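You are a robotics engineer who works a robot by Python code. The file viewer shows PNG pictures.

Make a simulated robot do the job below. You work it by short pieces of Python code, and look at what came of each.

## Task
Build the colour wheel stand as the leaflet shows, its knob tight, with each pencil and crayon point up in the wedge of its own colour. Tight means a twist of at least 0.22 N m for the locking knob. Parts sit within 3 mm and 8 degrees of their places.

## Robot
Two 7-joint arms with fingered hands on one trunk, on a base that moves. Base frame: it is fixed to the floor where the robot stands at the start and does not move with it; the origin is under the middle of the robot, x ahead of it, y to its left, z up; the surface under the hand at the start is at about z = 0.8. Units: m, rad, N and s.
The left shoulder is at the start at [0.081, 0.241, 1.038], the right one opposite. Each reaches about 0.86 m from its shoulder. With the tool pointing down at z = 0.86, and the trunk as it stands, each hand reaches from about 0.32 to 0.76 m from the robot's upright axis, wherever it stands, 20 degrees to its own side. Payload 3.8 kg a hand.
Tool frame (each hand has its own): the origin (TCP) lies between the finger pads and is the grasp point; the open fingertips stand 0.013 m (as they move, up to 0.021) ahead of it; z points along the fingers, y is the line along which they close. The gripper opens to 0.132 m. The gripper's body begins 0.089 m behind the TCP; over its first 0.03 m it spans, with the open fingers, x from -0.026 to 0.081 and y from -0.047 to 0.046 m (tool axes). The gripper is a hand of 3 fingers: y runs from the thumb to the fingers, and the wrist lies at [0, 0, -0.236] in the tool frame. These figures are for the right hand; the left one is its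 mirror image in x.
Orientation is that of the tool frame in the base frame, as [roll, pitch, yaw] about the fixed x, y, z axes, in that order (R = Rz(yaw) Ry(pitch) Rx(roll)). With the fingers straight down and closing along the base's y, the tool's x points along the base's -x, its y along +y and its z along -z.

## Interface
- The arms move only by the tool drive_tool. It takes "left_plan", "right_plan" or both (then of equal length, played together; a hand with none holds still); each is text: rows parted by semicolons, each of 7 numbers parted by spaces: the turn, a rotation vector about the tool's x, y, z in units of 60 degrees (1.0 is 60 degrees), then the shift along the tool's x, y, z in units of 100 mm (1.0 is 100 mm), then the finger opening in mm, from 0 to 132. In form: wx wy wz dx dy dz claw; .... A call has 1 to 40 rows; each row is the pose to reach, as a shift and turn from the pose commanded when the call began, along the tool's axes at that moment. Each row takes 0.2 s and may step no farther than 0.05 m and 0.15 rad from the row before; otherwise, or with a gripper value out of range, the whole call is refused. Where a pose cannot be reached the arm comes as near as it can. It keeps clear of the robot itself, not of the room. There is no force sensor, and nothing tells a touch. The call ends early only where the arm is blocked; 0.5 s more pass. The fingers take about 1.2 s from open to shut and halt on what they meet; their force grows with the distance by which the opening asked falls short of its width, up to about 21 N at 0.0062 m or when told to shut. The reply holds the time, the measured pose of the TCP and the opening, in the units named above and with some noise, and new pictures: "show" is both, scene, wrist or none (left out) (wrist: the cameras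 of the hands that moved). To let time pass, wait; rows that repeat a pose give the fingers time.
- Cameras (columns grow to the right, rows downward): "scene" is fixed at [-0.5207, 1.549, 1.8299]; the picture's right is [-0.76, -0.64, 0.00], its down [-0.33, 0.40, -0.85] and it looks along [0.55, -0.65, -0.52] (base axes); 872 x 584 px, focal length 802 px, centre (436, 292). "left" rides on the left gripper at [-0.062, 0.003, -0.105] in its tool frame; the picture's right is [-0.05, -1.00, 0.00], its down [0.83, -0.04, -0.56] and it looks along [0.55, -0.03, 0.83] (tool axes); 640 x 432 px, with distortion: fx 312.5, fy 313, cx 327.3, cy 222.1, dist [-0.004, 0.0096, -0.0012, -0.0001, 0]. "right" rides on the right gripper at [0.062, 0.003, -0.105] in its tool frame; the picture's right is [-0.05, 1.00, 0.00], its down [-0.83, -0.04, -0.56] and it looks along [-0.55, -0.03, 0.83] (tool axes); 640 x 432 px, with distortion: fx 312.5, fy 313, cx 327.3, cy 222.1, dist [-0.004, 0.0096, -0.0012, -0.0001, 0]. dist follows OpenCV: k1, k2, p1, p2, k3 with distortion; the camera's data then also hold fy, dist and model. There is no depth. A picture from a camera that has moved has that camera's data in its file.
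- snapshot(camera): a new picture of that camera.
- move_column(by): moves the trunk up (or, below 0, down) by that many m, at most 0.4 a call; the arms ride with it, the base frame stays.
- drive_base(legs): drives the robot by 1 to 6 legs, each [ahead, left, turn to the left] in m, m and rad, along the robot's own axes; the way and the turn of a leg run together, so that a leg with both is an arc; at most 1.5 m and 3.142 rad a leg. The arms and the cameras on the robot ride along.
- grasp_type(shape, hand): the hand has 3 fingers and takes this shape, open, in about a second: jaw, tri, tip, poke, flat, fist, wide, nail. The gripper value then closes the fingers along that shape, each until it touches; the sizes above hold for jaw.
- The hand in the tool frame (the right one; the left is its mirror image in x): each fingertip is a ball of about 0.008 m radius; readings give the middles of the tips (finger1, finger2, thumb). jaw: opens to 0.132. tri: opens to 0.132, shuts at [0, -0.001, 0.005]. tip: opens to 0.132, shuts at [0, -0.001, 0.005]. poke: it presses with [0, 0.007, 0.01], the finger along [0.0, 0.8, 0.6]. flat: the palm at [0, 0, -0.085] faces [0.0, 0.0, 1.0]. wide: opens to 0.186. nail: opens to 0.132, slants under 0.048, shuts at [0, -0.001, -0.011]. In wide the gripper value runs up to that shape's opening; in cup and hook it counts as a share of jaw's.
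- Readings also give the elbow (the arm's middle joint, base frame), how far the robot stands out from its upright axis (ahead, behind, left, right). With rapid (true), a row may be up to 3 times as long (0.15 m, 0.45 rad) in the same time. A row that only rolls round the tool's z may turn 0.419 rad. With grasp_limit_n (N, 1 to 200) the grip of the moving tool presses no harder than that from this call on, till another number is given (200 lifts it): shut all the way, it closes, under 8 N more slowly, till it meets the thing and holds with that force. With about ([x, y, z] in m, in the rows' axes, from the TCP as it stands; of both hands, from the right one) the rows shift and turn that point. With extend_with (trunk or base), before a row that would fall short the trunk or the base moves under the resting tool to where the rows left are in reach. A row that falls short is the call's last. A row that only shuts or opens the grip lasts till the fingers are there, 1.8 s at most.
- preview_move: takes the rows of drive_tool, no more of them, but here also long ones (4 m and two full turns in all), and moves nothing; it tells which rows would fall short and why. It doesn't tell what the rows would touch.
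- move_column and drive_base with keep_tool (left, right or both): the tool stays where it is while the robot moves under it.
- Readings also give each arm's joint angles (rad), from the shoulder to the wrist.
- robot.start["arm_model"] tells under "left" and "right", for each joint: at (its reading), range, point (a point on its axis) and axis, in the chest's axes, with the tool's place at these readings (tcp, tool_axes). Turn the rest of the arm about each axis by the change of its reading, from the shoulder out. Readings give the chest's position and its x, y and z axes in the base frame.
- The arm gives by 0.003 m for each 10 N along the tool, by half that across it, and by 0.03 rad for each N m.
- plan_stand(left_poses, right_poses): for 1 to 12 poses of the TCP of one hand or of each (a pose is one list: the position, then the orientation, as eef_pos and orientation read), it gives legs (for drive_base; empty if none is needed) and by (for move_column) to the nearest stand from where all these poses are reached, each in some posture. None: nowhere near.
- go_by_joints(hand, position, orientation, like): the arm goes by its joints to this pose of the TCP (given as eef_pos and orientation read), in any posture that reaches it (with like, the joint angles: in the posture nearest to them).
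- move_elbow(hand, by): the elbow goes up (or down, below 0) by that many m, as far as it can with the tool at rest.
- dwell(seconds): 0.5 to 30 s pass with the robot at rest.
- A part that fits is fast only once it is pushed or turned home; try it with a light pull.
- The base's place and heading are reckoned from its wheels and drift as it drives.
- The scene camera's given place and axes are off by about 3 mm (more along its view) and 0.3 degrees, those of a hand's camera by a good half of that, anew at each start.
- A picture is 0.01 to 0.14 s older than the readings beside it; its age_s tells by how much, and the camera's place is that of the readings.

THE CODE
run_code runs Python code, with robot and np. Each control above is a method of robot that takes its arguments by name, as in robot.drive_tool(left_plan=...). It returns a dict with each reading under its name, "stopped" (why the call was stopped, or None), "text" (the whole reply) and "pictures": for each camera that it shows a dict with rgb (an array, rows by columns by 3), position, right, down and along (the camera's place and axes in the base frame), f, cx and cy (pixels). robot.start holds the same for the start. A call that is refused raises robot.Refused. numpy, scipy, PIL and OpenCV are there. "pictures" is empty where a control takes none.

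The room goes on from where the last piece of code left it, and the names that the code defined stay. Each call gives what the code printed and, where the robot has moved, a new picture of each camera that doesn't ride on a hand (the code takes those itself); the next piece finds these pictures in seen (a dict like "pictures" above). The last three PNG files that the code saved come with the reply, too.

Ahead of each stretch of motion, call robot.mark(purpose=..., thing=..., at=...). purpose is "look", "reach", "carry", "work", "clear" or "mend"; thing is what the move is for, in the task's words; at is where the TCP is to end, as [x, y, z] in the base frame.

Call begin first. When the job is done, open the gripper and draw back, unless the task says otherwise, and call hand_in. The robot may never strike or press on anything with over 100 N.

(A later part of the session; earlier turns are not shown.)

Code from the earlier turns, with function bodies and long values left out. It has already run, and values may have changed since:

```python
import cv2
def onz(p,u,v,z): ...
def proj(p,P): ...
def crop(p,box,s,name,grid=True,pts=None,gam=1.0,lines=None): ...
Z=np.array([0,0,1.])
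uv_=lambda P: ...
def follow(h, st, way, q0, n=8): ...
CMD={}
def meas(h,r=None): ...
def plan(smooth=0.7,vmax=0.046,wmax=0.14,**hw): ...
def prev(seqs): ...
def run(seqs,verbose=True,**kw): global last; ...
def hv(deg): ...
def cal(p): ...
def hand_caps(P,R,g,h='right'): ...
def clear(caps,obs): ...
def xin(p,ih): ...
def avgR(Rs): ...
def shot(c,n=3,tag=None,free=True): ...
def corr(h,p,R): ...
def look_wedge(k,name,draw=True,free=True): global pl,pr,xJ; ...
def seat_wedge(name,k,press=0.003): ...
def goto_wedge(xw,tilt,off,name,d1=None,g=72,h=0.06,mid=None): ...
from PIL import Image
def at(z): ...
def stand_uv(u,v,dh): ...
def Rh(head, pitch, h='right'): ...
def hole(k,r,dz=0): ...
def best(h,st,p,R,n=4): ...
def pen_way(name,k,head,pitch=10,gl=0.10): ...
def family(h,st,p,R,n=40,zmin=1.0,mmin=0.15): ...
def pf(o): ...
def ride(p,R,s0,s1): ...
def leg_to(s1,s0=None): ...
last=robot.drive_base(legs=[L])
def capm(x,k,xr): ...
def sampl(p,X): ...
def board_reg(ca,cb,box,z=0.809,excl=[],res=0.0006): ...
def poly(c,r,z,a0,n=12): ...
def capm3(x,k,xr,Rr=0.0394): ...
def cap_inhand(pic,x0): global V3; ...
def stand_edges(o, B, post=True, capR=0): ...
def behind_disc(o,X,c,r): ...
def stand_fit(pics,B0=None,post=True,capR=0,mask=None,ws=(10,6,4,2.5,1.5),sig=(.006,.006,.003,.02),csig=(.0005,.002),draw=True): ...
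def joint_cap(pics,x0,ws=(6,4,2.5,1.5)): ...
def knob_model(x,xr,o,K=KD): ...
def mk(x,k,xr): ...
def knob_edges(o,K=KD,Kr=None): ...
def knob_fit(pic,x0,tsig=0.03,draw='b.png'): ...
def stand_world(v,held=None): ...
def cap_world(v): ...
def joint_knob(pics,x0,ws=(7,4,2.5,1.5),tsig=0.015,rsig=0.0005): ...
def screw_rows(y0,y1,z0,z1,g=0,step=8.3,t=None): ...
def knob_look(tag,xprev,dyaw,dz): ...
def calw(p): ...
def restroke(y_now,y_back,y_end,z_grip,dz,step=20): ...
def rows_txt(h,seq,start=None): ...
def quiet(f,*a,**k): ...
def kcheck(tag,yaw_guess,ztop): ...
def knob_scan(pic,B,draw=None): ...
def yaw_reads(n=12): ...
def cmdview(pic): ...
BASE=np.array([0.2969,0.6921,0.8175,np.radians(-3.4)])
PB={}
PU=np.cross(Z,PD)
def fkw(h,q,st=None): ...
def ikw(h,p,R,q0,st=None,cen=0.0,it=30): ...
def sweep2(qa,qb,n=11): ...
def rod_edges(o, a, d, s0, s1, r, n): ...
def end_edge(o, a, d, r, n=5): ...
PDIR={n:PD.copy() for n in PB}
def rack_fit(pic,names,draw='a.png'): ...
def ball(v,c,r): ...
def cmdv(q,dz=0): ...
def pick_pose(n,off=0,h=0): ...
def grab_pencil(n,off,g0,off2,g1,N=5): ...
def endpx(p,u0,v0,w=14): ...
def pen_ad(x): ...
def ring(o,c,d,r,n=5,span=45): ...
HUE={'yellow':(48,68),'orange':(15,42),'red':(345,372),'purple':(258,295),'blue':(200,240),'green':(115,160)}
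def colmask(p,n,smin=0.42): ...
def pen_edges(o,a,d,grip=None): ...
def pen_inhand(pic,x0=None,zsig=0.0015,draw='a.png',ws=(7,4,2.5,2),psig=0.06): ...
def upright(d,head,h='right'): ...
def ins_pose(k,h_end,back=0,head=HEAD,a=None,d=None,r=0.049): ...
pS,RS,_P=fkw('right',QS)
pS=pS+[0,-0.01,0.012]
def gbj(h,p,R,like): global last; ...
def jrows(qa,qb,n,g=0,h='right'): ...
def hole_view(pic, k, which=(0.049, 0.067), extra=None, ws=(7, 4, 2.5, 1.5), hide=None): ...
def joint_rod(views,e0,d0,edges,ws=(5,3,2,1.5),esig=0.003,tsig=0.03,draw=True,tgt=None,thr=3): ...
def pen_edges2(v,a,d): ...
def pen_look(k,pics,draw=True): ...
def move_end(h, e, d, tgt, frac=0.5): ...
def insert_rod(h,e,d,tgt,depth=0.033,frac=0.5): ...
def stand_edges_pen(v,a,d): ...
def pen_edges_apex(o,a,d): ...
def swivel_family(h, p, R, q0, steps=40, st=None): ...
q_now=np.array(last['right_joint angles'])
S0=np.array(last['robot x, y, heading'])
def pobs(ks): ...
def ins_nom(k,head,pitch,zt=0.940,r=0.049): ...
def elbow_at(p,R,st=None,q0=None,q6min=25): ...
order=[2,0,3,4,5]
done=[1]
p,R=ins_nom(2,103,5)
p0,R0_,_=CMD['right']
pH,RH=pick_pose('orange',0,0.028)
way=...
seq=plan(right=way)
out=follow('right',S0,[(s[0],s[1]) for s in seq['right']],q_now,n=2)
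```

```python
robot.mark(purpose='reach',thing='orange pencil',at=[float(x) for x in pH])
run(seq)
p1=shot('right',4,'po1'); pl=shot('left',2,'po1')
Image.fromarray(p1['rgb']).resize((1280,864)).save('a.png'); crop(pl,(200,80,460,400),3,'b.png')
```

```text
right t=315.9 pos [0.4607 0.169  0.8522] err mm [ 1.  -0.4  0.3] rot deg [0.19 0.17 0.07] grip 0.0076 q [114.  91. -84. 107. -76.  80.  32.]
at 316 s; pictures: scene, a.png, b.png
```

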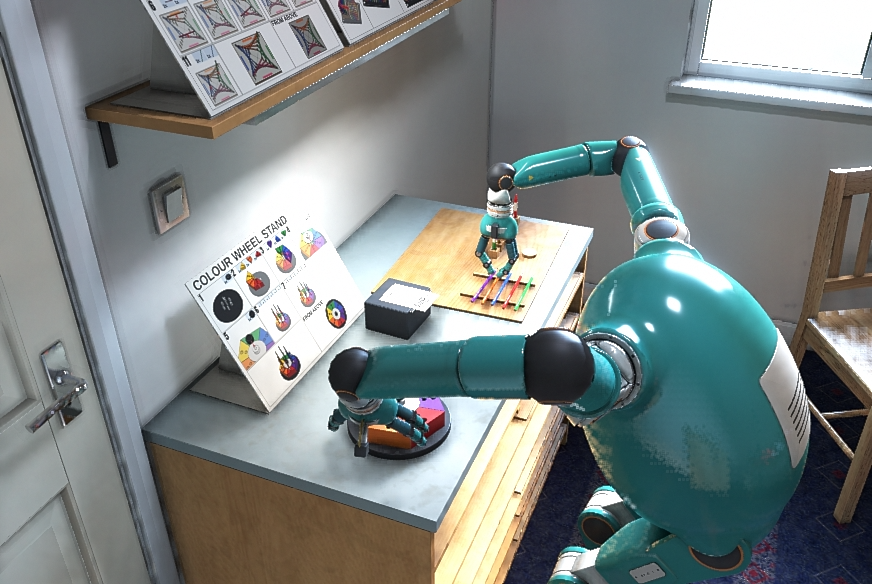

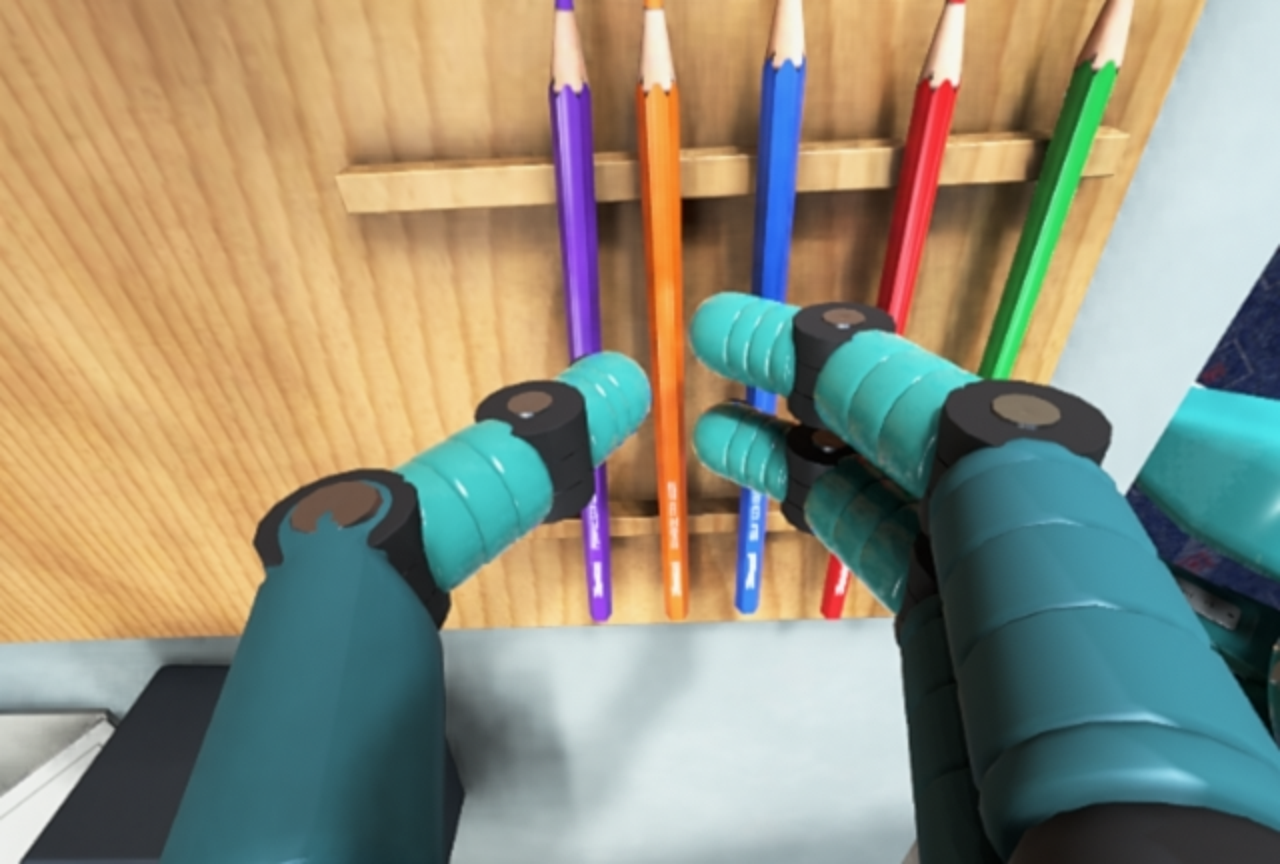

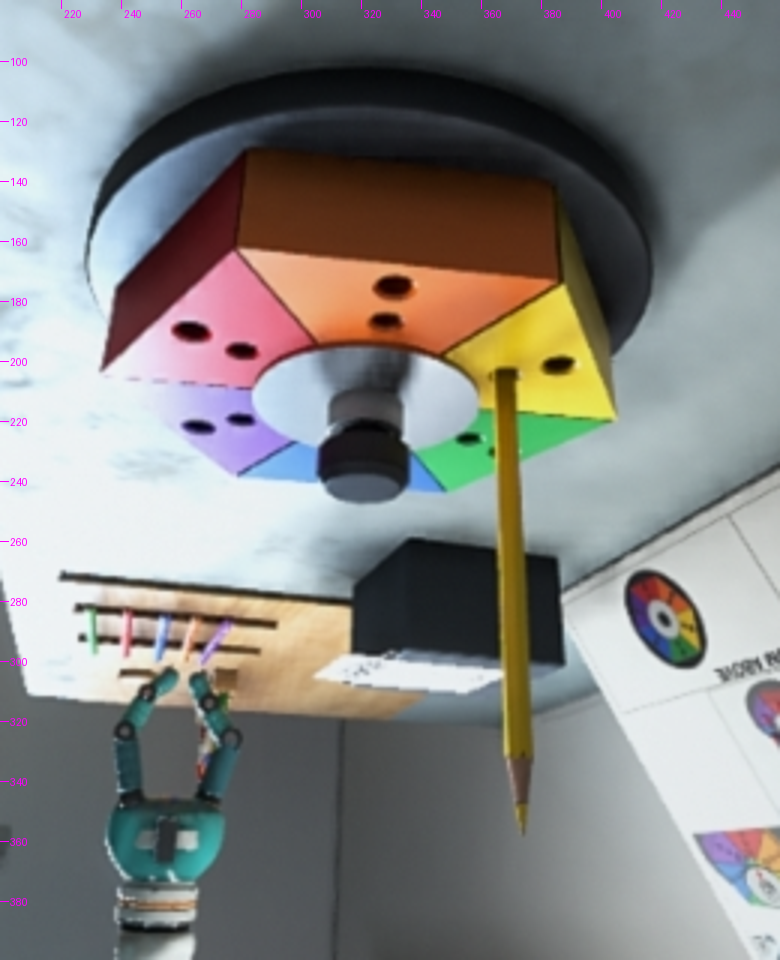

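```python
v=cal(p1)
a=onz(v,(300,308),0.8212); b=onz(v,(285.3,50),0.8212); a=np.ravel(a); b=np.ravel(b)
PB['purple']=a.copy(); PDIR['purple']=(b-a)/np.linalg.norm(b-a); print(a,PDIR['purple'])
rack_fit(p1,['purple','orange','blue','red'])
for n in ['purple','orange','blue','red']:
    print(n,PB[n].round(4),PDIR[n].round(3),[round(float((PB[n]+PDIR[n]*s)@PU),4) for s in (0.05,0.07,0.09,0.106)])
print(np.array(last['right_fingertips']))
```

```text
Traceback (most recent call last):
  File "code177", line 3, in <module>
    a=onz(v,(300,308),0.8212); b=onz(v,(285.3,50),0.8212); a=np.ravel(a); b=np.ravel(b)
TypeError: onz() missing 1 required positional argument: 'z'
at 316 s; pictures: none, as the robot has not moved
```

```python
a=np.ravel(onz(v,300,308,0.8212)); b=np.ravel(onz(v,285.3,50,0.8212))
PB['purple']=a.copy(); PDIR['purple']=(b-a)/np.linalg.norm(b-a); print(a,PDIR['purple'])
rack_fit(p1,['purple','orange','blue','red'])
for n in ['purple','orange','blue','red']:
    print(n,PB[n].round(4),PDIR[n].round(3),[round(float((PB[n]+PDIR[n]*s)@PU),4) for s in (0.05,0.07,0.09,0.106)])
print(np.array(last['right_fingertips']))
```

```text
[0.4471 0.279  0.8212] [ 0.2839 -0.9589  0.    ]
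purple lat -0.01 along 2.56 yaw 0.12 u 0.5090 52 0.14
orange lat 0.06 along -0.29 yaw -0.31 u 0.4900 70 0.16
blue lat 0.02 along 0.92 yaw -0.04 u 0.4668 42 0.14
red lat -0.30 along 0.01 yaw -1.13 u 0.4390 21 0.99
purple [0.4477 0.2765 0.8212] [ 0.286 -0.958  0.   ] [0.5123, 0.5112, 0.51, 0.509]
orange [0.4231 0.2695 0.8212] [ 0.344 -0.939  0.   ] [0.4899, 0.4899, 0.49, 0.49]
blue [0.4025 0.2583 0.8212] [ 0.345 -0.939  0.   ] [0.4667, 0.4667, 0.4668, 0.4668]
red [0.3768 0.2544 0.8212] [ 0.323 -0.946  0.   ] [0.4401, 0.4397, 0.4393, 0.439]
[[ 0.0118  0.0117  0.0051]
 [-0.0115  0.0112  0.0054]
 [ 0.0001 -0.0127  0.0042]]
at 316 s; pictures: a.png
```

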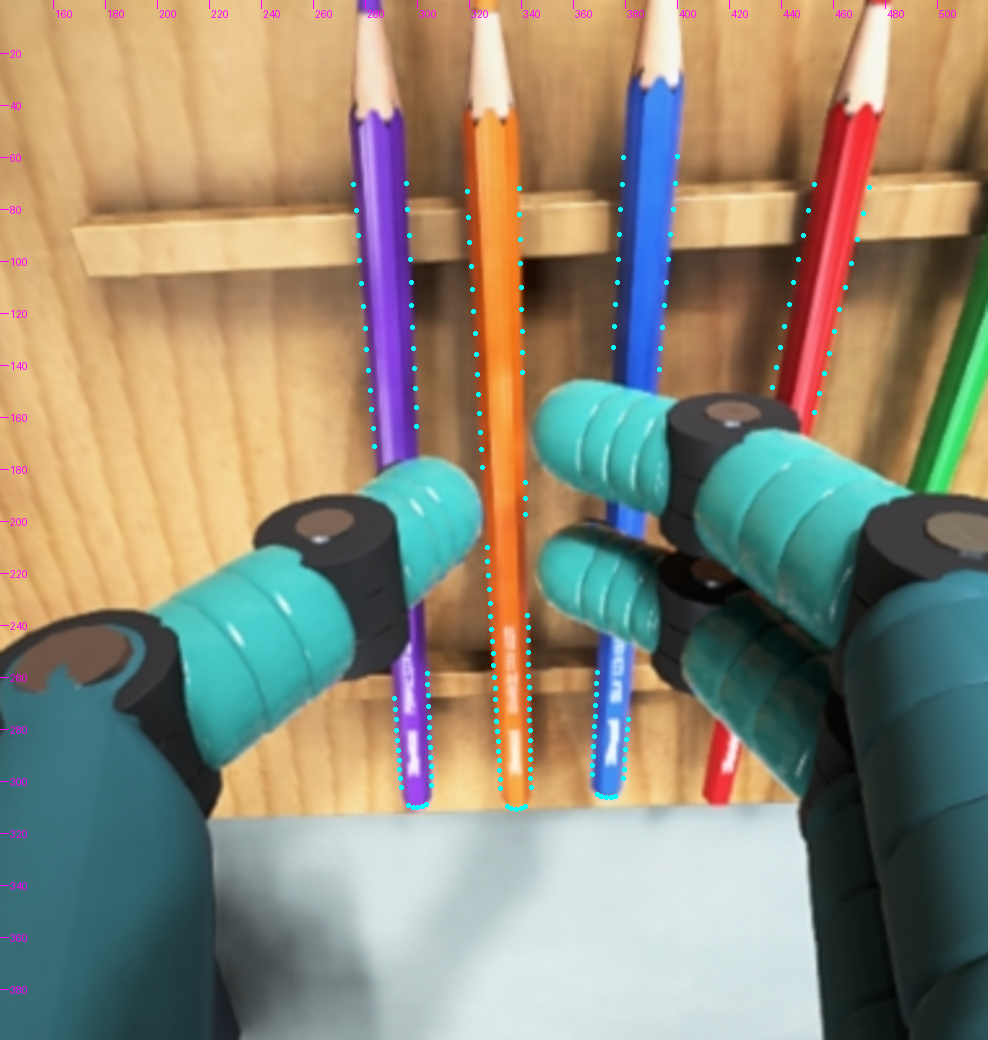

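```python
P,R=meas('right',p1['st']); T=np.array(last['right_fingertips'])
for t,sg in zip(T,(-1,-1,1)):
    print(proj(v,P+R@t)[0].round(1),'inner edge',proj(v,P+R@(t+[0,sg*0.008,0]))[0].round(1))
print('px per mm',(proj(v,P+R@[0,0.001,0.005])[0]-proj(v,P+R@[0,0,0.005])[0]))
pts=[]
for t in T:
    c=P+R@t; w=v['position']-c; w/=np.linalg.norm(w); e1=np.cross(w,Z+0.1); e1/=np.linalg.norm(e1); e2=np.cross(w,e1)
    pts.append(proj(v,np.array([c+0.008*(np.cos(a)*e1+np.sin(a)*e2) for a in np.linspace(0,6.28,24)])))
crop(p1,(280,130,400,250),8,'a.png',pts=np.vstack(pts))
```

```text
[363.1 164.7] inner edge [341.9 165.7]
[361.2 216.2] inner edge [342.1 217.1]
[301.6 195.9] inner edge [321.6 195. ]
px per mm [ 2.5014 -0.1128]
at 316 s; pictures: a.png
```

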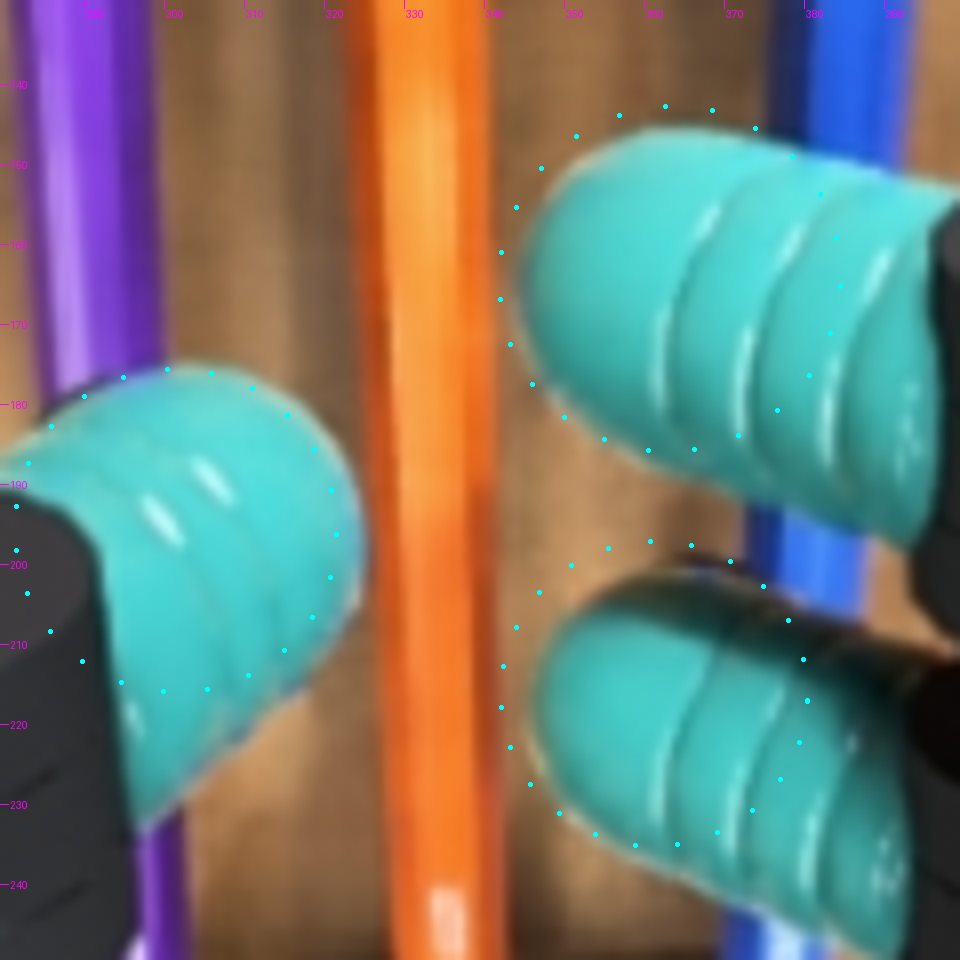

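```python
def pk(n,off,h,pic):
    p,R=pick_pose(n,off,h); P,_=meas('right',pic['st']); return p+(pic['raw'][4]-P)*[1,1,0],R
print((p1['raw'][4]-P)*1e3)
robot.mark(purpose='reach',thing='orange pencil',at=[float(x) for x in pk('orange',-0.0014,0,p1)[0]])
run({'right':[(*pk('orange',-0.0014,h,p1),8) for h in (0.016,0.009,0.005,0.002,0.0)]},grasp_limit_n=4)
p2=shot('right',3,'po2'); print(np.array(last['right_fingertips']))
crop(p2,(220,0,460,400),2.4,'a.png')
```

```text
[-0.0656 -0.3099  0.0217]
right t=317.2 pos [0.4589 0.1701 0.8235] err mm [ 0.6  1.2 -0.4] rot deg [-0.06  0.02 -0.08] grip 0.0082 q [112.  91. -87. 108. -78.  75.  32.]
[[ 0.0118  0.0117  0.0051]
 [-0.0115  0.0112  0.0054]
 [ 0.0001 -0.0127  0.0042]]
at 317 s; pictures: scene, a.png
```

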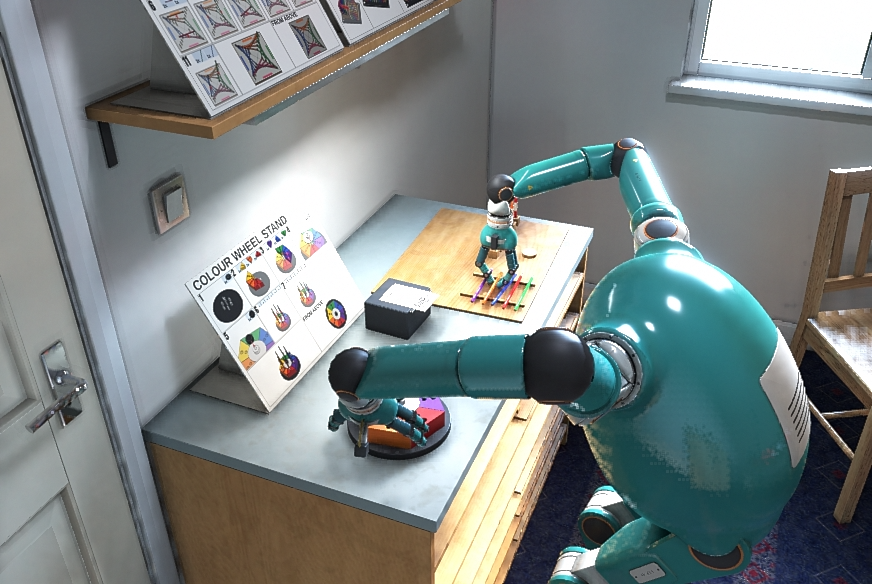

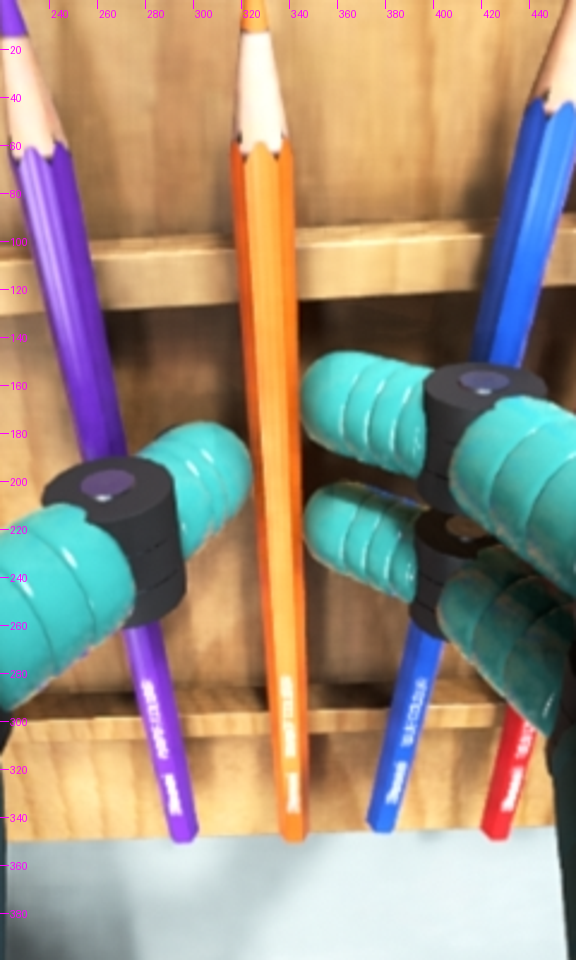

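```python
ia,idr,ix=pen_inhand(p2)
```

```text
pencil in hand: y 1.24 z 23.75 yaw 0.15 pitch -7.70 len 106.8 end [-105.8    1.     9.4] 78 0.79
at 317 s; pictures: a.png
```

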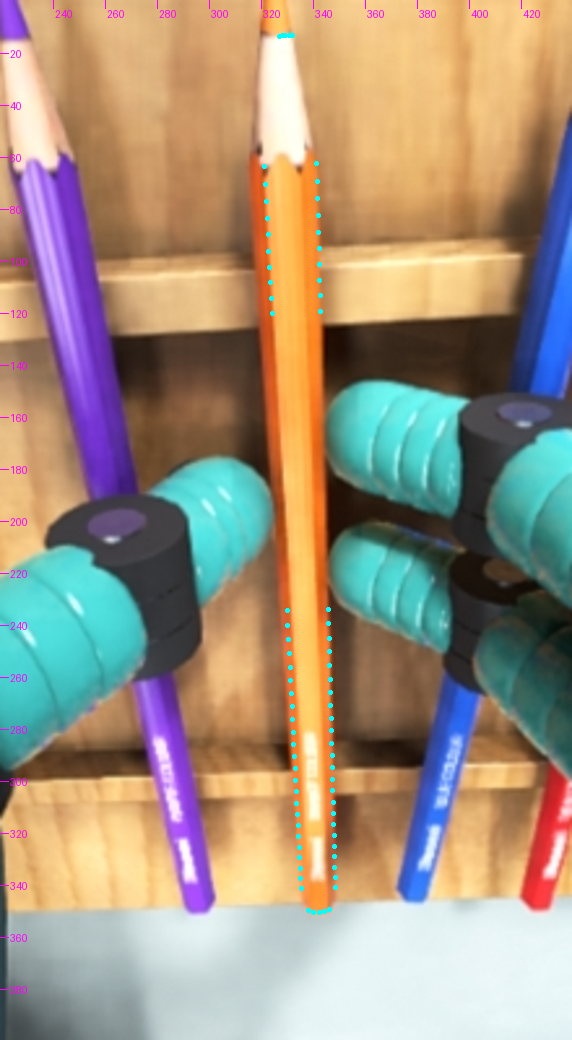

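```python
ia,idr,ix=pen_inhand(p2,x0=[0.0003,0.0025,0,np.radians(4),0.106],ws=(3,2,1.5),psig=0.002)
```

```text
pencil in hand: y 0.52 z 2.74 yaw -0.25 pitch 4.06 len 106.8 end [-106.6    1.    10.3] 78 0.25
at 317 s; pictures: a.png
```

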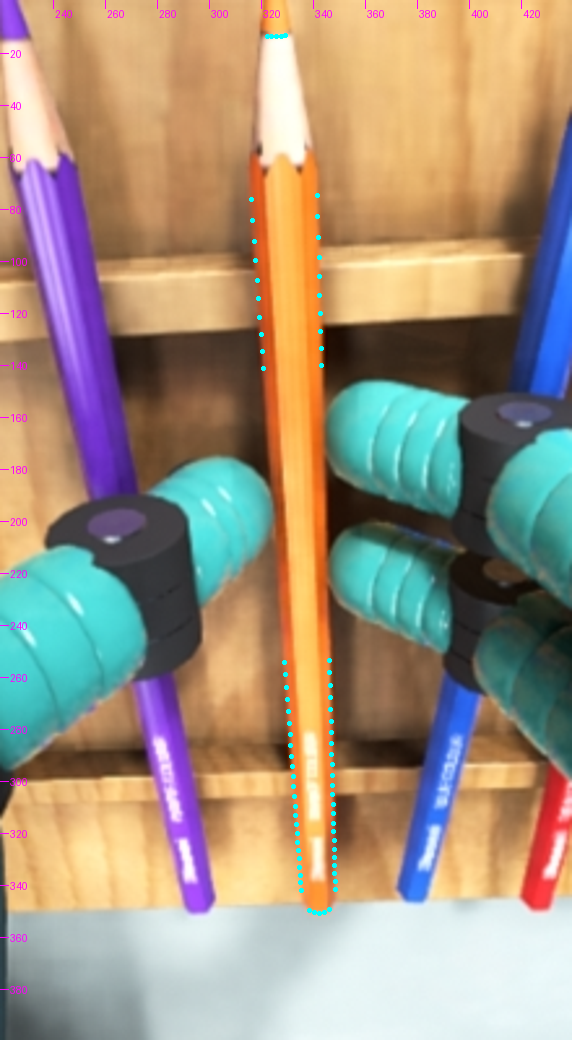

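```python
p0,R0_,_=CMD['right']; p0=p0-[0,0,0.0008]
run({'right':[(p0,R0_,8),(p0,R0_,0)]},grasp_limit_n=4)
print(np.array(last['right_fingertips']))
p3=shot('right',2,'po3')
robot.mark(purpose='carry',thing='orange pencil',at=[float(x) for x in p0+[0,0,0.03]])
run({'right':[(p0+[0,0,z],R0_,0) for z in (0.005,0.013,0.03)]})
print(np.array(last['right_fingertips']))
p4=shot('right',3,'po4')
pen_inhand(p3,x0=[0.0005,0.002,0,np.radians(4),0.1068],ws=(3,2,1.5),psig=0.002,draw='b.png')
ia,idr,ix=pen_inhand(p4,x0=[0.0005,0.002,0,np.radians(4),0.1068],ws=(3,2,1.5),zsig=0.001)
```

```text
right t=318.1 pos [0.4586 0.1701 0.8231] err mm [0.3 1.2 0. ] rot deg [-0.2   0.08 -0.07] grip 0.0055 q [112.  91. -87. 108. -78.  76.  32.]
[[ 0.0119  0.0099  0.0049]
 [-0.0123  0.01    0.0052]
 [-0.0005 -0.0104  0.0038]]
right t=319.2 pos [0.4575 0.1693 0.8527] err mm [-0.8  0.4 -0.4] rot deg [-0.06  0.02 -0.08] grip 0.0046 q [114.  92. -85. 108. -76.  80.  32.]
[[ 0.0119  0.0099  0.0049]
 [-0.0123  0.01    0.0052]
 [-0.0002 -0.0096  0.0034]]
pencil in hand: y 0.47 z 2.47 yaw 1.26 pitch 4.05 len 106.9 end [-106.6   -1.9   10. ] 78 0.21
pencil in hand: y -0.38 z 1.93 yaw 0.53 pitch -1.46 len 107.2 end [-107.2   -1.4   -0.8] 61 0.79
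at 319 s; pictures: scene, b.png, a.png
```

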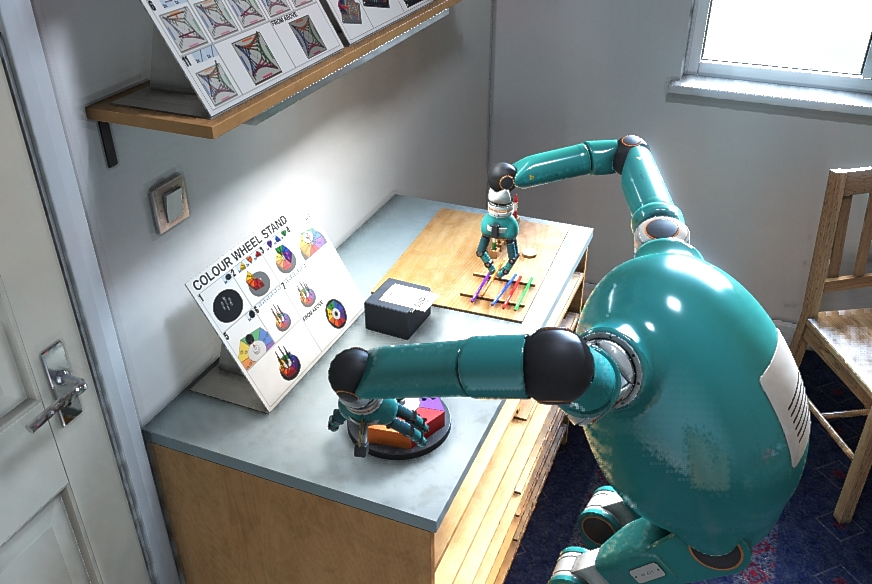

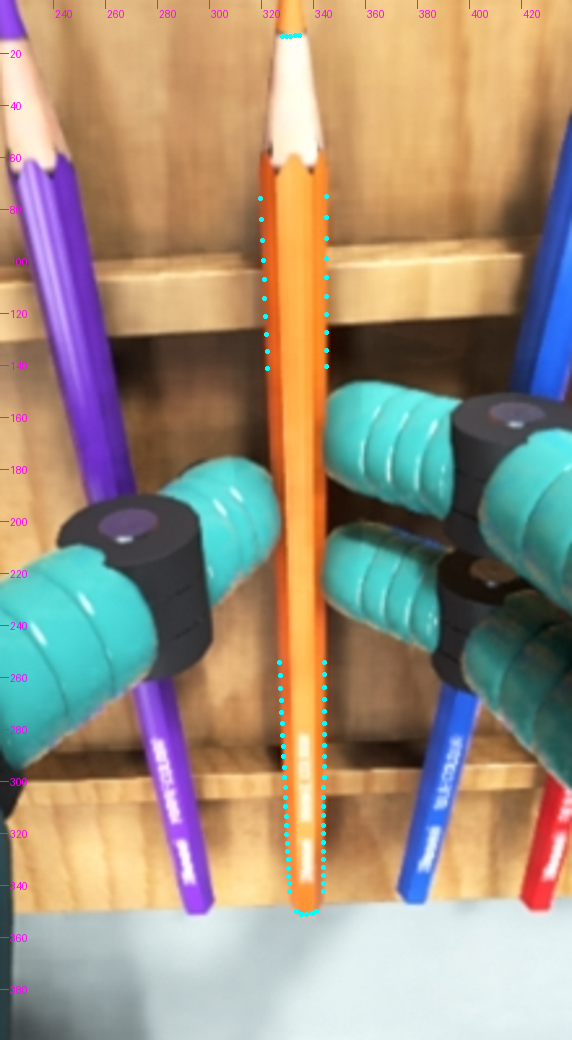

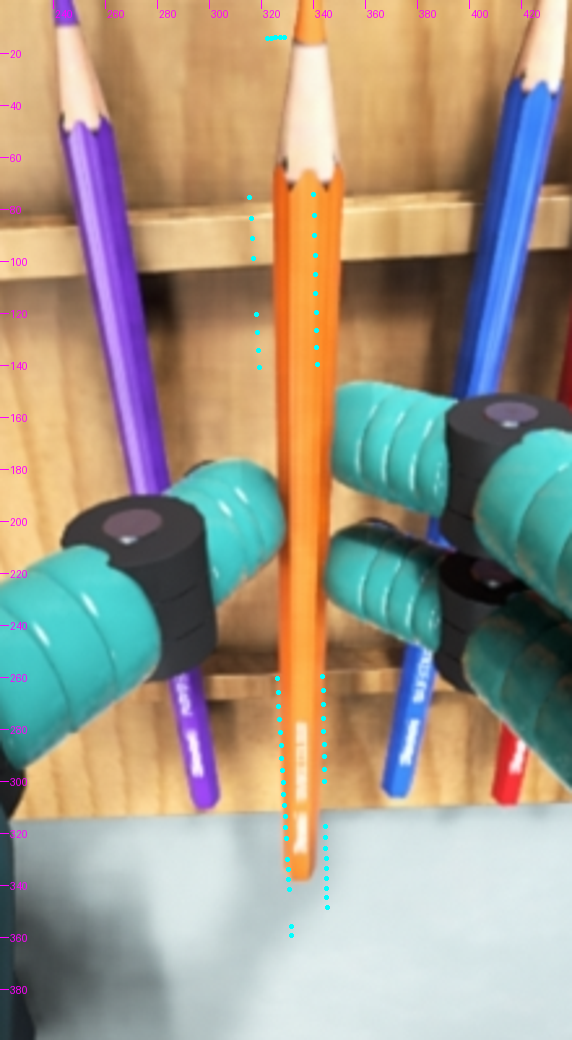

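```python
from scipy.ndimage import map_coordinates
def likeness(p,n):
    hsv=cv2.cvtColor(p['rgb'].astype(np.float32)/255,cv2.COLOR_RGB2HSV); lo,hi=HUE[n]; h_=(hsv[...,0]-lo+4)%360
    s0,s1={'orange':(0.55,0.72),'yellow':(0.55,0.75)}.get(n,(0.25,0.45))
    return (h_<hi-lo+8)*np.clip((hsv[...,1]-s0)/(s1-s0),0,1)
def pen_coarse(pic,n,x0):
    v=cal(pic); P,R=meas('right',pic['st']); o=v['position']; Lk=likeness(pic,n); x=np.array(x0,float)
    def score(x):
        a,d=pen_ad(x); a=P+R@a; d=R@d; f=lambda X: map_coordinates(Lk,proj(v,X)[:,::-1].T,order=1,mode='nearest')
        I=np.vstack([l[0] for l in rod_edges(o,a,d,0.003,0.075,0.003,16)+rod_edges(o,a,d,0.128,0.15,0.003,6)])
        O=np.vstack([l[0] for l in rod_edges(o,a,d,0.003,0.075,0.005,16)+rod_edges(o,a,d,0.128,0.15,0.005,6)])
        e,_=end_edge(o,a,d,0.0025); 
        return f(I).mean()-f(O).mean()+0.4*(f(e+d*0.003).mean()-f(e-d*0.005).mean())
    best=max(((score(np.array([y,x[1],np.radians(w),np.radians(pi),x[4]])),y,w,pi) for y in (-0.0005,0.0005,0.0015) for w in np.arange(-5,7.1,0.8) for pi in np.arange(-10,26,1.5)))
    print('coarse',np.round(best,4)); return np.array([best[1],x[1],np.radians(best[2]),np.radians(best[3]),x[4]])
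print(HUE)
x0=pen_coarse(p4,'orange',[0.0005,0.002,0,0,0.1068])
ia,idr,ix=pen_inhand(p4,x0=x0,ws=(4,2.5,1.5),zsig=0.001)
Image.fromarray((likeness(p4,'orange')*255).astype(np.uint8)).save('b.png')
```

```text
{'yellow': (48, 68), 'orange': (15, 42), 'red': (345, 372), 'purple': (258, 295), 'blue': (200, 240), 'green': (115, 160)}
coarse [1.0985 0.0015 2.2    9.5   ]
pencil in hand: y 1.12 z 0.99 yaw 2.33 pitch 9.36 len 107.0 end [-105.5   -3.2   18.4] 78 0.19
at 319 s; pictures: a.png, b.png
```

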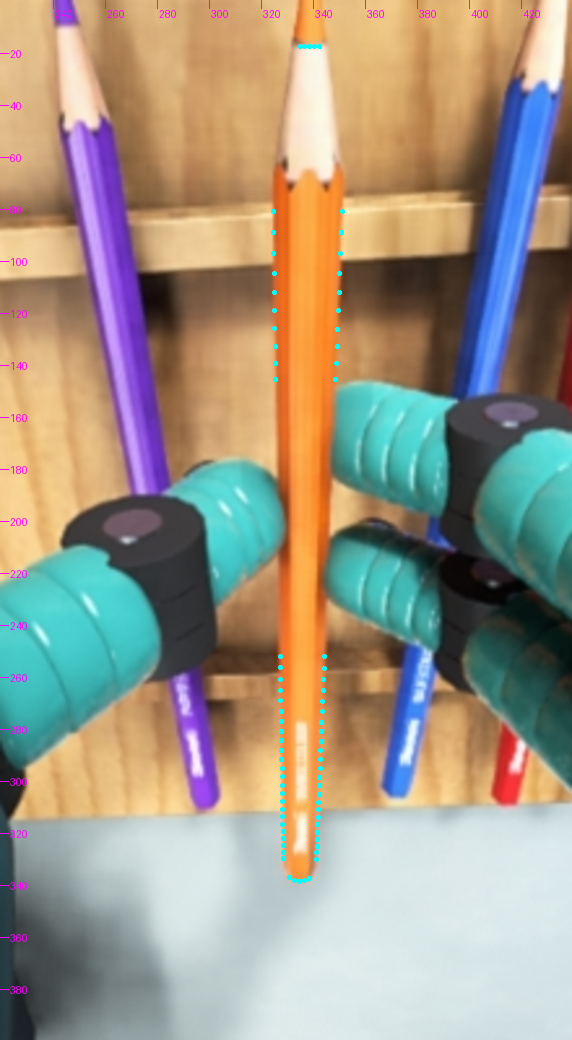

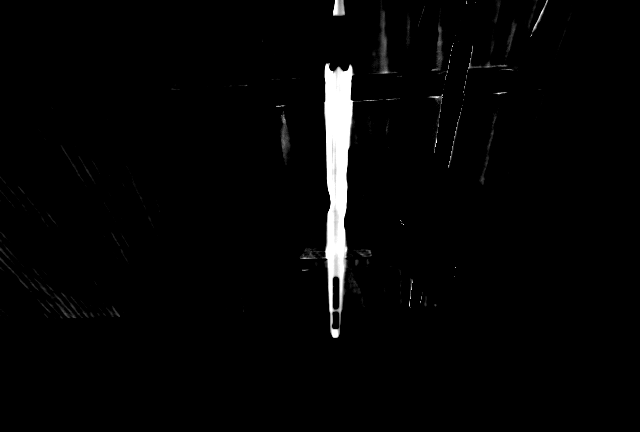

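```python
last=robot.dwell(seconds=1.0)
p5=shot('right',3,'po5'); print(last['clock'],last['right_grip_width'],np.array(last['right_fingertips']))
x0=pen_coarse(p5,'orange',ix)
ia,idr,ix=pen_inhand(p5,x0=x0,ws=(4,2.5,1.5),zsig=0.001)
```

```text
320.2 0.0046 [[ 0.0119  0.0099  0.0049]
 [-0.0123  0.01    0.0052]
 [-0.0002 -0.0096  0.0034]]
coarse [1.0994 0.0015 2.2    9.5   ]
pencil in hand: y 1.11 z 0.77 yaw 2.33 pitch 9.49 len 106.9 end [-105.4   -3.2   18.4] 78 0.2
at 320 s; pictures: scene, a.png
```

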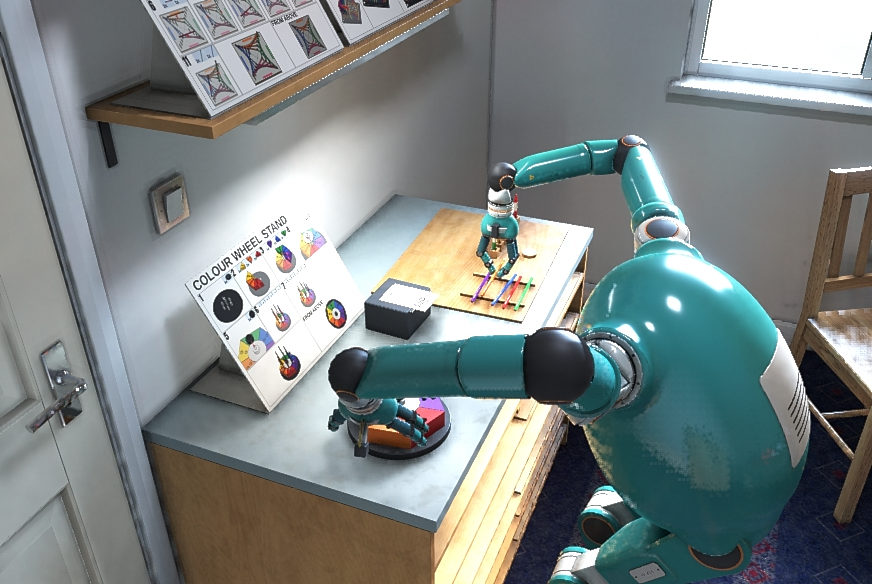

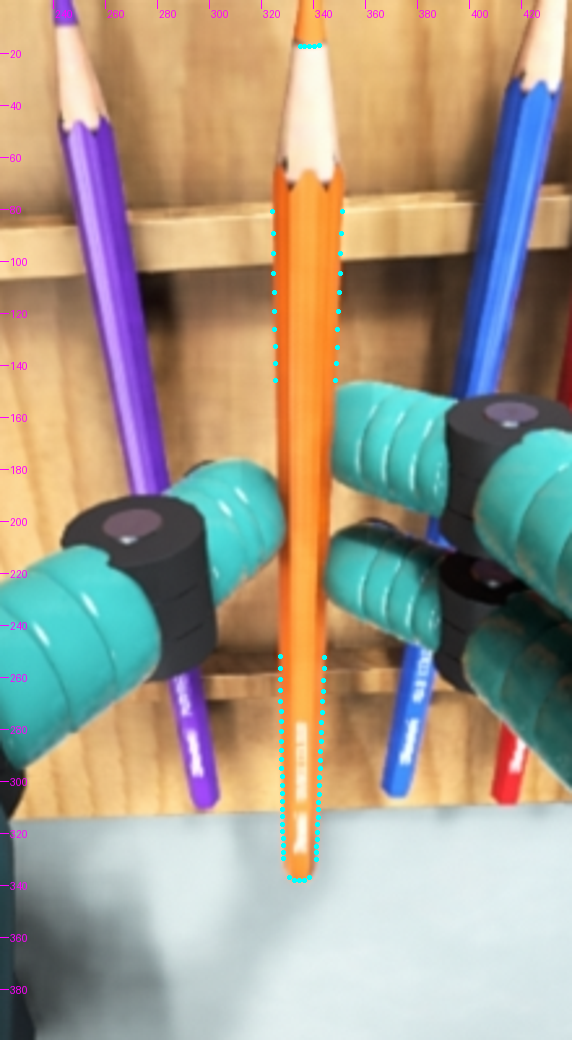

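```python
def carry_way(k,head,h_pre=0.016,back=0.07):
    p0,R0_,_=CMD['right']
    pa,Ra=ins_pose(k,0.06,back,head); pb,Rb=ins_pose(k,0.05,0,head); pc,Rc=ins_pose(k,h_pre,0,head)
    return [(p0+[0,0.02,0.05],R0_,0),(pS+[0,0,0.015],RS,0),(pa,Ra,0),(pb,Rb,0,0.03),(pc,Rc,0,0.025)]
def check_way(seq,done,q0=None):
    out=follow('right',S0,[(s[0],s[1]) for s in seq['right']],np.array(last['right_joint angles']),n=2)
    knob=[(BASE[:3]+[0,0,0.055],BASE[:3]+[0,0,0.058],0.02)]
    for i,(s,o) in enumerate(zip(seq['right'],out)):
        if i%2 and i<len(out)-9: continue
        e=s[0]+s[1]@ia; t=e+s[1]@idr*0.175
        print(s[0].round(3),'end',e.round(3),np.degrees(o[0]).round(0),'el',o[3].round(3),'hand %.0f pen %.0f'%(clear(hand_caps(s[0],s[1],5),pobs(done)+knob)[0]*1e3,clear([(e,t,0.004)],pobs(done)+knob)[0]*1e3))
for head in (99,101,103):
    p,R=ins_pose(2,-0.02,0,head); e=elbow_at(p,R); print(head,clear(hand_caps(p,R,5),pobs([1])),clear(hand_caps(p,R,14),pobs([1])),e and e[1])
seq=plan(right=carry_way(2,101)); prev(seq); check_way(seq,[1])
```

```text
99 (np.float64(0.00652962401477492), 1, 0) (np.float64(0.002970524862760034), 1, 0) None
101 (np.float64(0.005463982503238039), 1, 0) (np.float64(0.001972065406337426), 1, 0) None
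103 (np.float64(0.00434531581720409), 1, 0) (np.float64(0.0009273233525669607), 1, 0) None
rows 30 | every row is in reach
right fingertips at the last pose, as now bent (base frame): [[0.283, 0.744, 0.989], [0.284, 0.74, 0.965], [0.264, 0.737, 0.976]]
[0.458 0.173 0.862] end [0.425 0.274 0.851] [114.  91. -82. 108. -75.  82.  33.] el [ 0.266 -0.065  1.124] hand 504 pen 414
[0.459 0.206 0.905] end [0.418 0.304 0.894] [118.  89. -78. 109. -75.  86.  34.] el [ 0.276 -0.053  1.133] hand 474 pen 383
[0.461 0.255 0.922] end [0.401 0.342 0.907] [118.  85. -74. 113. -79.  83.  30.] el [ 0.289 -0.038  1.134] hand 432 pen 342
[0.463 0.305 0.937] end [0.387 0.377 0.914] [119.  81. -71. 116. -84.  79.  24.] el [ 0.303 -0.021  1.133] hand 390 pen 306
[0.464 0.355 0.951] end [0.378 0.41  0.919] [119.  77. -69. 118. -89.  75.  17.] el [ 0.317 -0.002  1.131] hand 348 pen 273
[0.466 0.405 0.966] end [0.375 0.44  0.923] [119.  73. -67. 117. -94.  70.   8.] el [0.331 0.019 1.127] hand 309 pen 244
[0.464 0.453 0.979] end [0.374 0.47  0.924] [118.  68. -66. 117. -98.  65.  -1.] el [0.342 0.037 1.12 ] hand 273 pen 216
[0.438 0.49  0.987] end [0.356 0.494 0.919] [ 115.   67.  -64.  122. -107.   58.   -6.] el [0.347 0.041 1.106] hand 233 pen 187
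[0.408 0.525 0.994] end [0.338 0.521 0.913] [ 110.   64.  -61.  126. -116.   51.  -11.] el [0.353 0.048 1.085] hand 196 pen 156
[0.378 0.561 1.001] end [0.324 0.551 0.909] [ 105.   60.  -58.  127. -123.   45.  -21.] el [0.36  0.064 1.052] hand 156 pen 123
[0.347 0.596 1.008] end [0.312 0.586 0.907] [  99.   53.  -54.  126. -125.   40.  -37.] el [0.365 0.088 1.013] hand 117 pen 88
[0.332 0.614 1.011] end [0.306 0.605 0.908] [  98.   50.  -53.  124. -123.   36.  -46.] el [0.366 0.102 0.999] hand 101 pen 69
[0.317 0.631 1.014] end [0.3   0.625 0.909] [  98.   47.  -54.  121. -120.   32.  -57.] el [0.368 0.116 0.992] hand 85 pen 51
[0.302 0.649 1.018] end [0.294 0.646 0.911] [  99.   45.  -57.  118. -115.   27.  -68.] el [0.37  0.131 0.994] hand 68 pen 34
[0.29  0.67  1.019] end [0.288 0.669 0.912] [ 101.   42.  -59.  115. -109.   23.  -77.] el [0.373 0.151 0.999] hand 51 pen 20
[0.282 0.695 1.017] end [0.283 0.696 0.91 ] [ 102.   37.  -60.  111. -109.   23.  -81.] el [0.372 0.177 0.993] hand 34 pen 13
[0.277 0.719 1.011] end [0.278 0.72  0.904] [ 102.   32.  -60.  107. -111.   24.  -81.] el [0.369 0.203 0.984] hand 16 pen 20
[0.274 0.733 0.997] end [0.275 0.733 0.89 ] [ 101.   29.  -60.  105. -113.   24.  -82.] el [0.364 0.215 0.971] hand 7 pen 25
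[0.274 0.735 0.982] end [0.275 0.736 0.875] [  99.   28.  -60.  104. -114.   23.  -84.] el [0.36  0.217 0.958] hand 6 pen 25
[0.274 0.735 0.977] end [0.275 0.736 0.87 ] [  98.   28.  -60.  104. -114.   24.  -85.] el [0.358 0.217 0.952] hand 5 pen 25
at 320 s; pictures: scene
```

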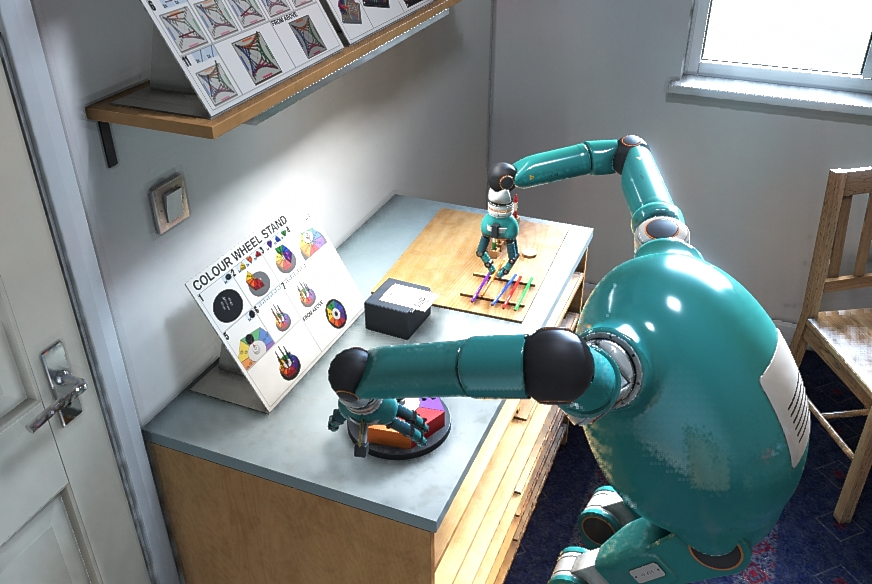

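```python
way=carry_way(2,103)
robot.mark(purpose='carry',thing='orange pencil',at=[float(x) for x in ins_pose(2,-0.02,0,103)[0]])
run(plan(right=way[:3])); print(last['right_elbow'])
p6=shot('right',3,'po6'); pl=shot('left',3,'po6')
x0=pen_coarse(p6,'orange',ix)
ia,idr,ix=pen_inhand(p6,x0=x0,ws=(4,2.5,1.5),zsig=0.001)
Image.fromarray(p6['rgb']).resize((1280,864)).save('b.png')
```

```text
right t=325.8 pos [0.2885 0.6675 1.0205] err mm [-1.3  0.8 -0.5] rot deg [ 0.04 -0.13 -0.1 ] grip 0.0001 q [ 122.   49.  -85.  113. -138.   -1.  -39.]
[0.3719, 0.1427, 1.1078]
coarse [ 0.3841  0.0015 -5.     21.5   ]
pencil in hand: y 1.65 z 0.87 yaw -5.47 pitch 21.85 len 106.5 end [-98.4  11.8  40.3] 30 0.93
at 329 s; pictures: scene, a.png, b.png
```

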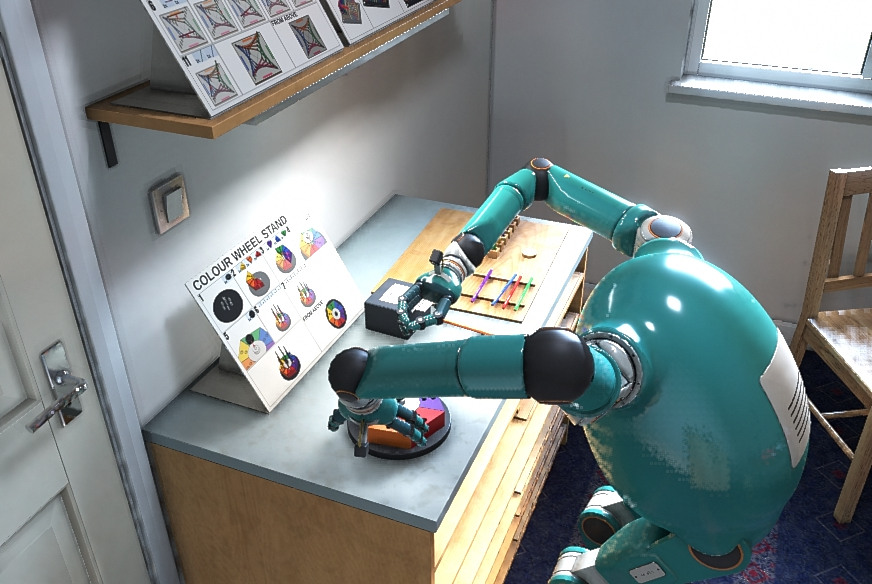

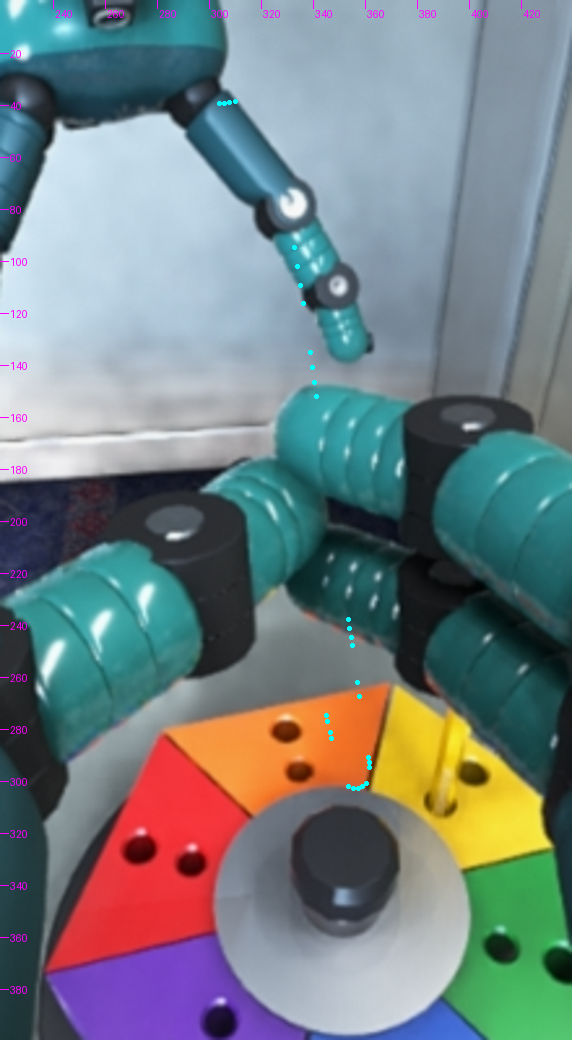

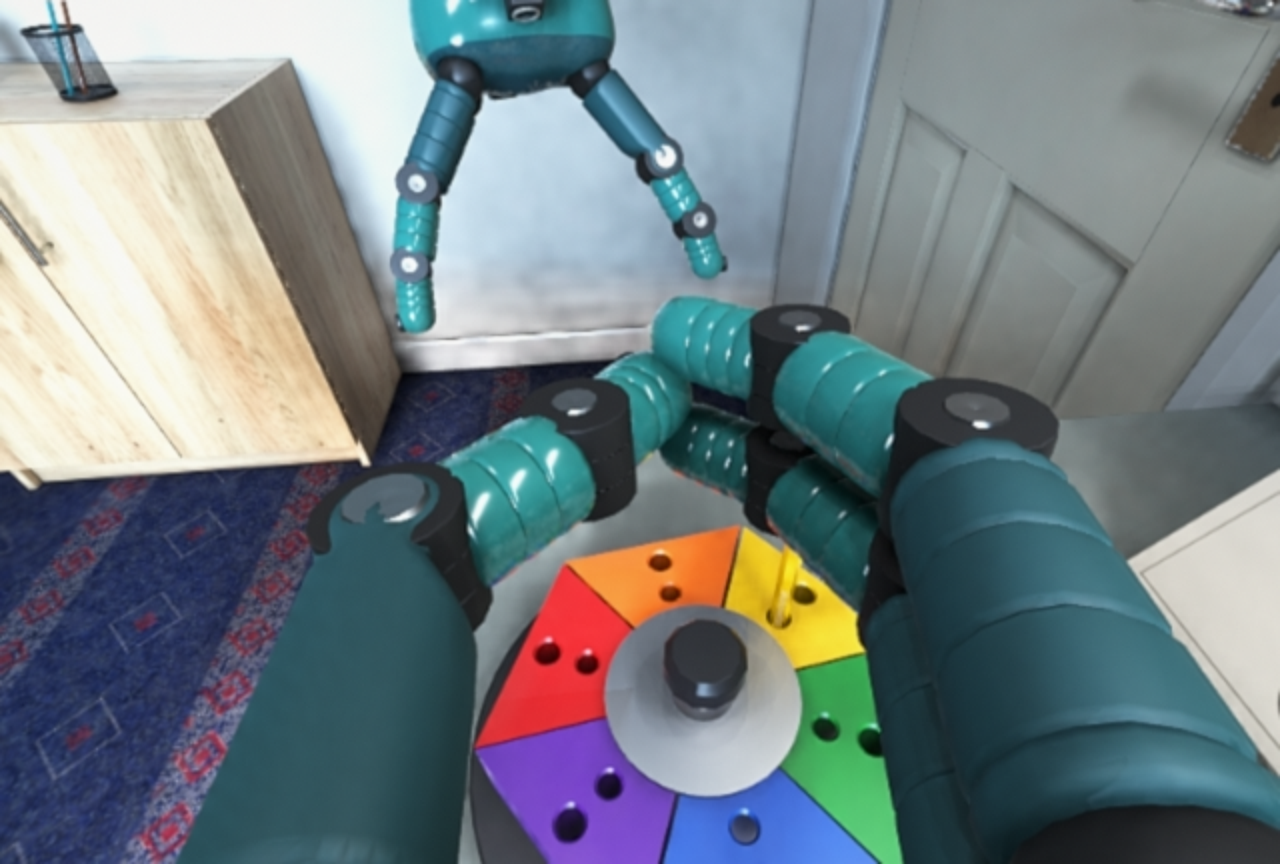

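```python
ps=shot('scene',3); pl2=shot('left',3)
crop(ps,(400,250,560,370),7,'a.png'); 
crop(pl,(180,220,380,340),4,'t.png'); i1=np.array(Image.open('t.png')); crop(pl2,(180,220,380,340),4,'t.png'); Image.fromarray(np.vstack([i1,np.array(Image.open('t.png'))])).save('b.png')
```

```text
at 333 s; pictures: a.png, t.png, b.png
```

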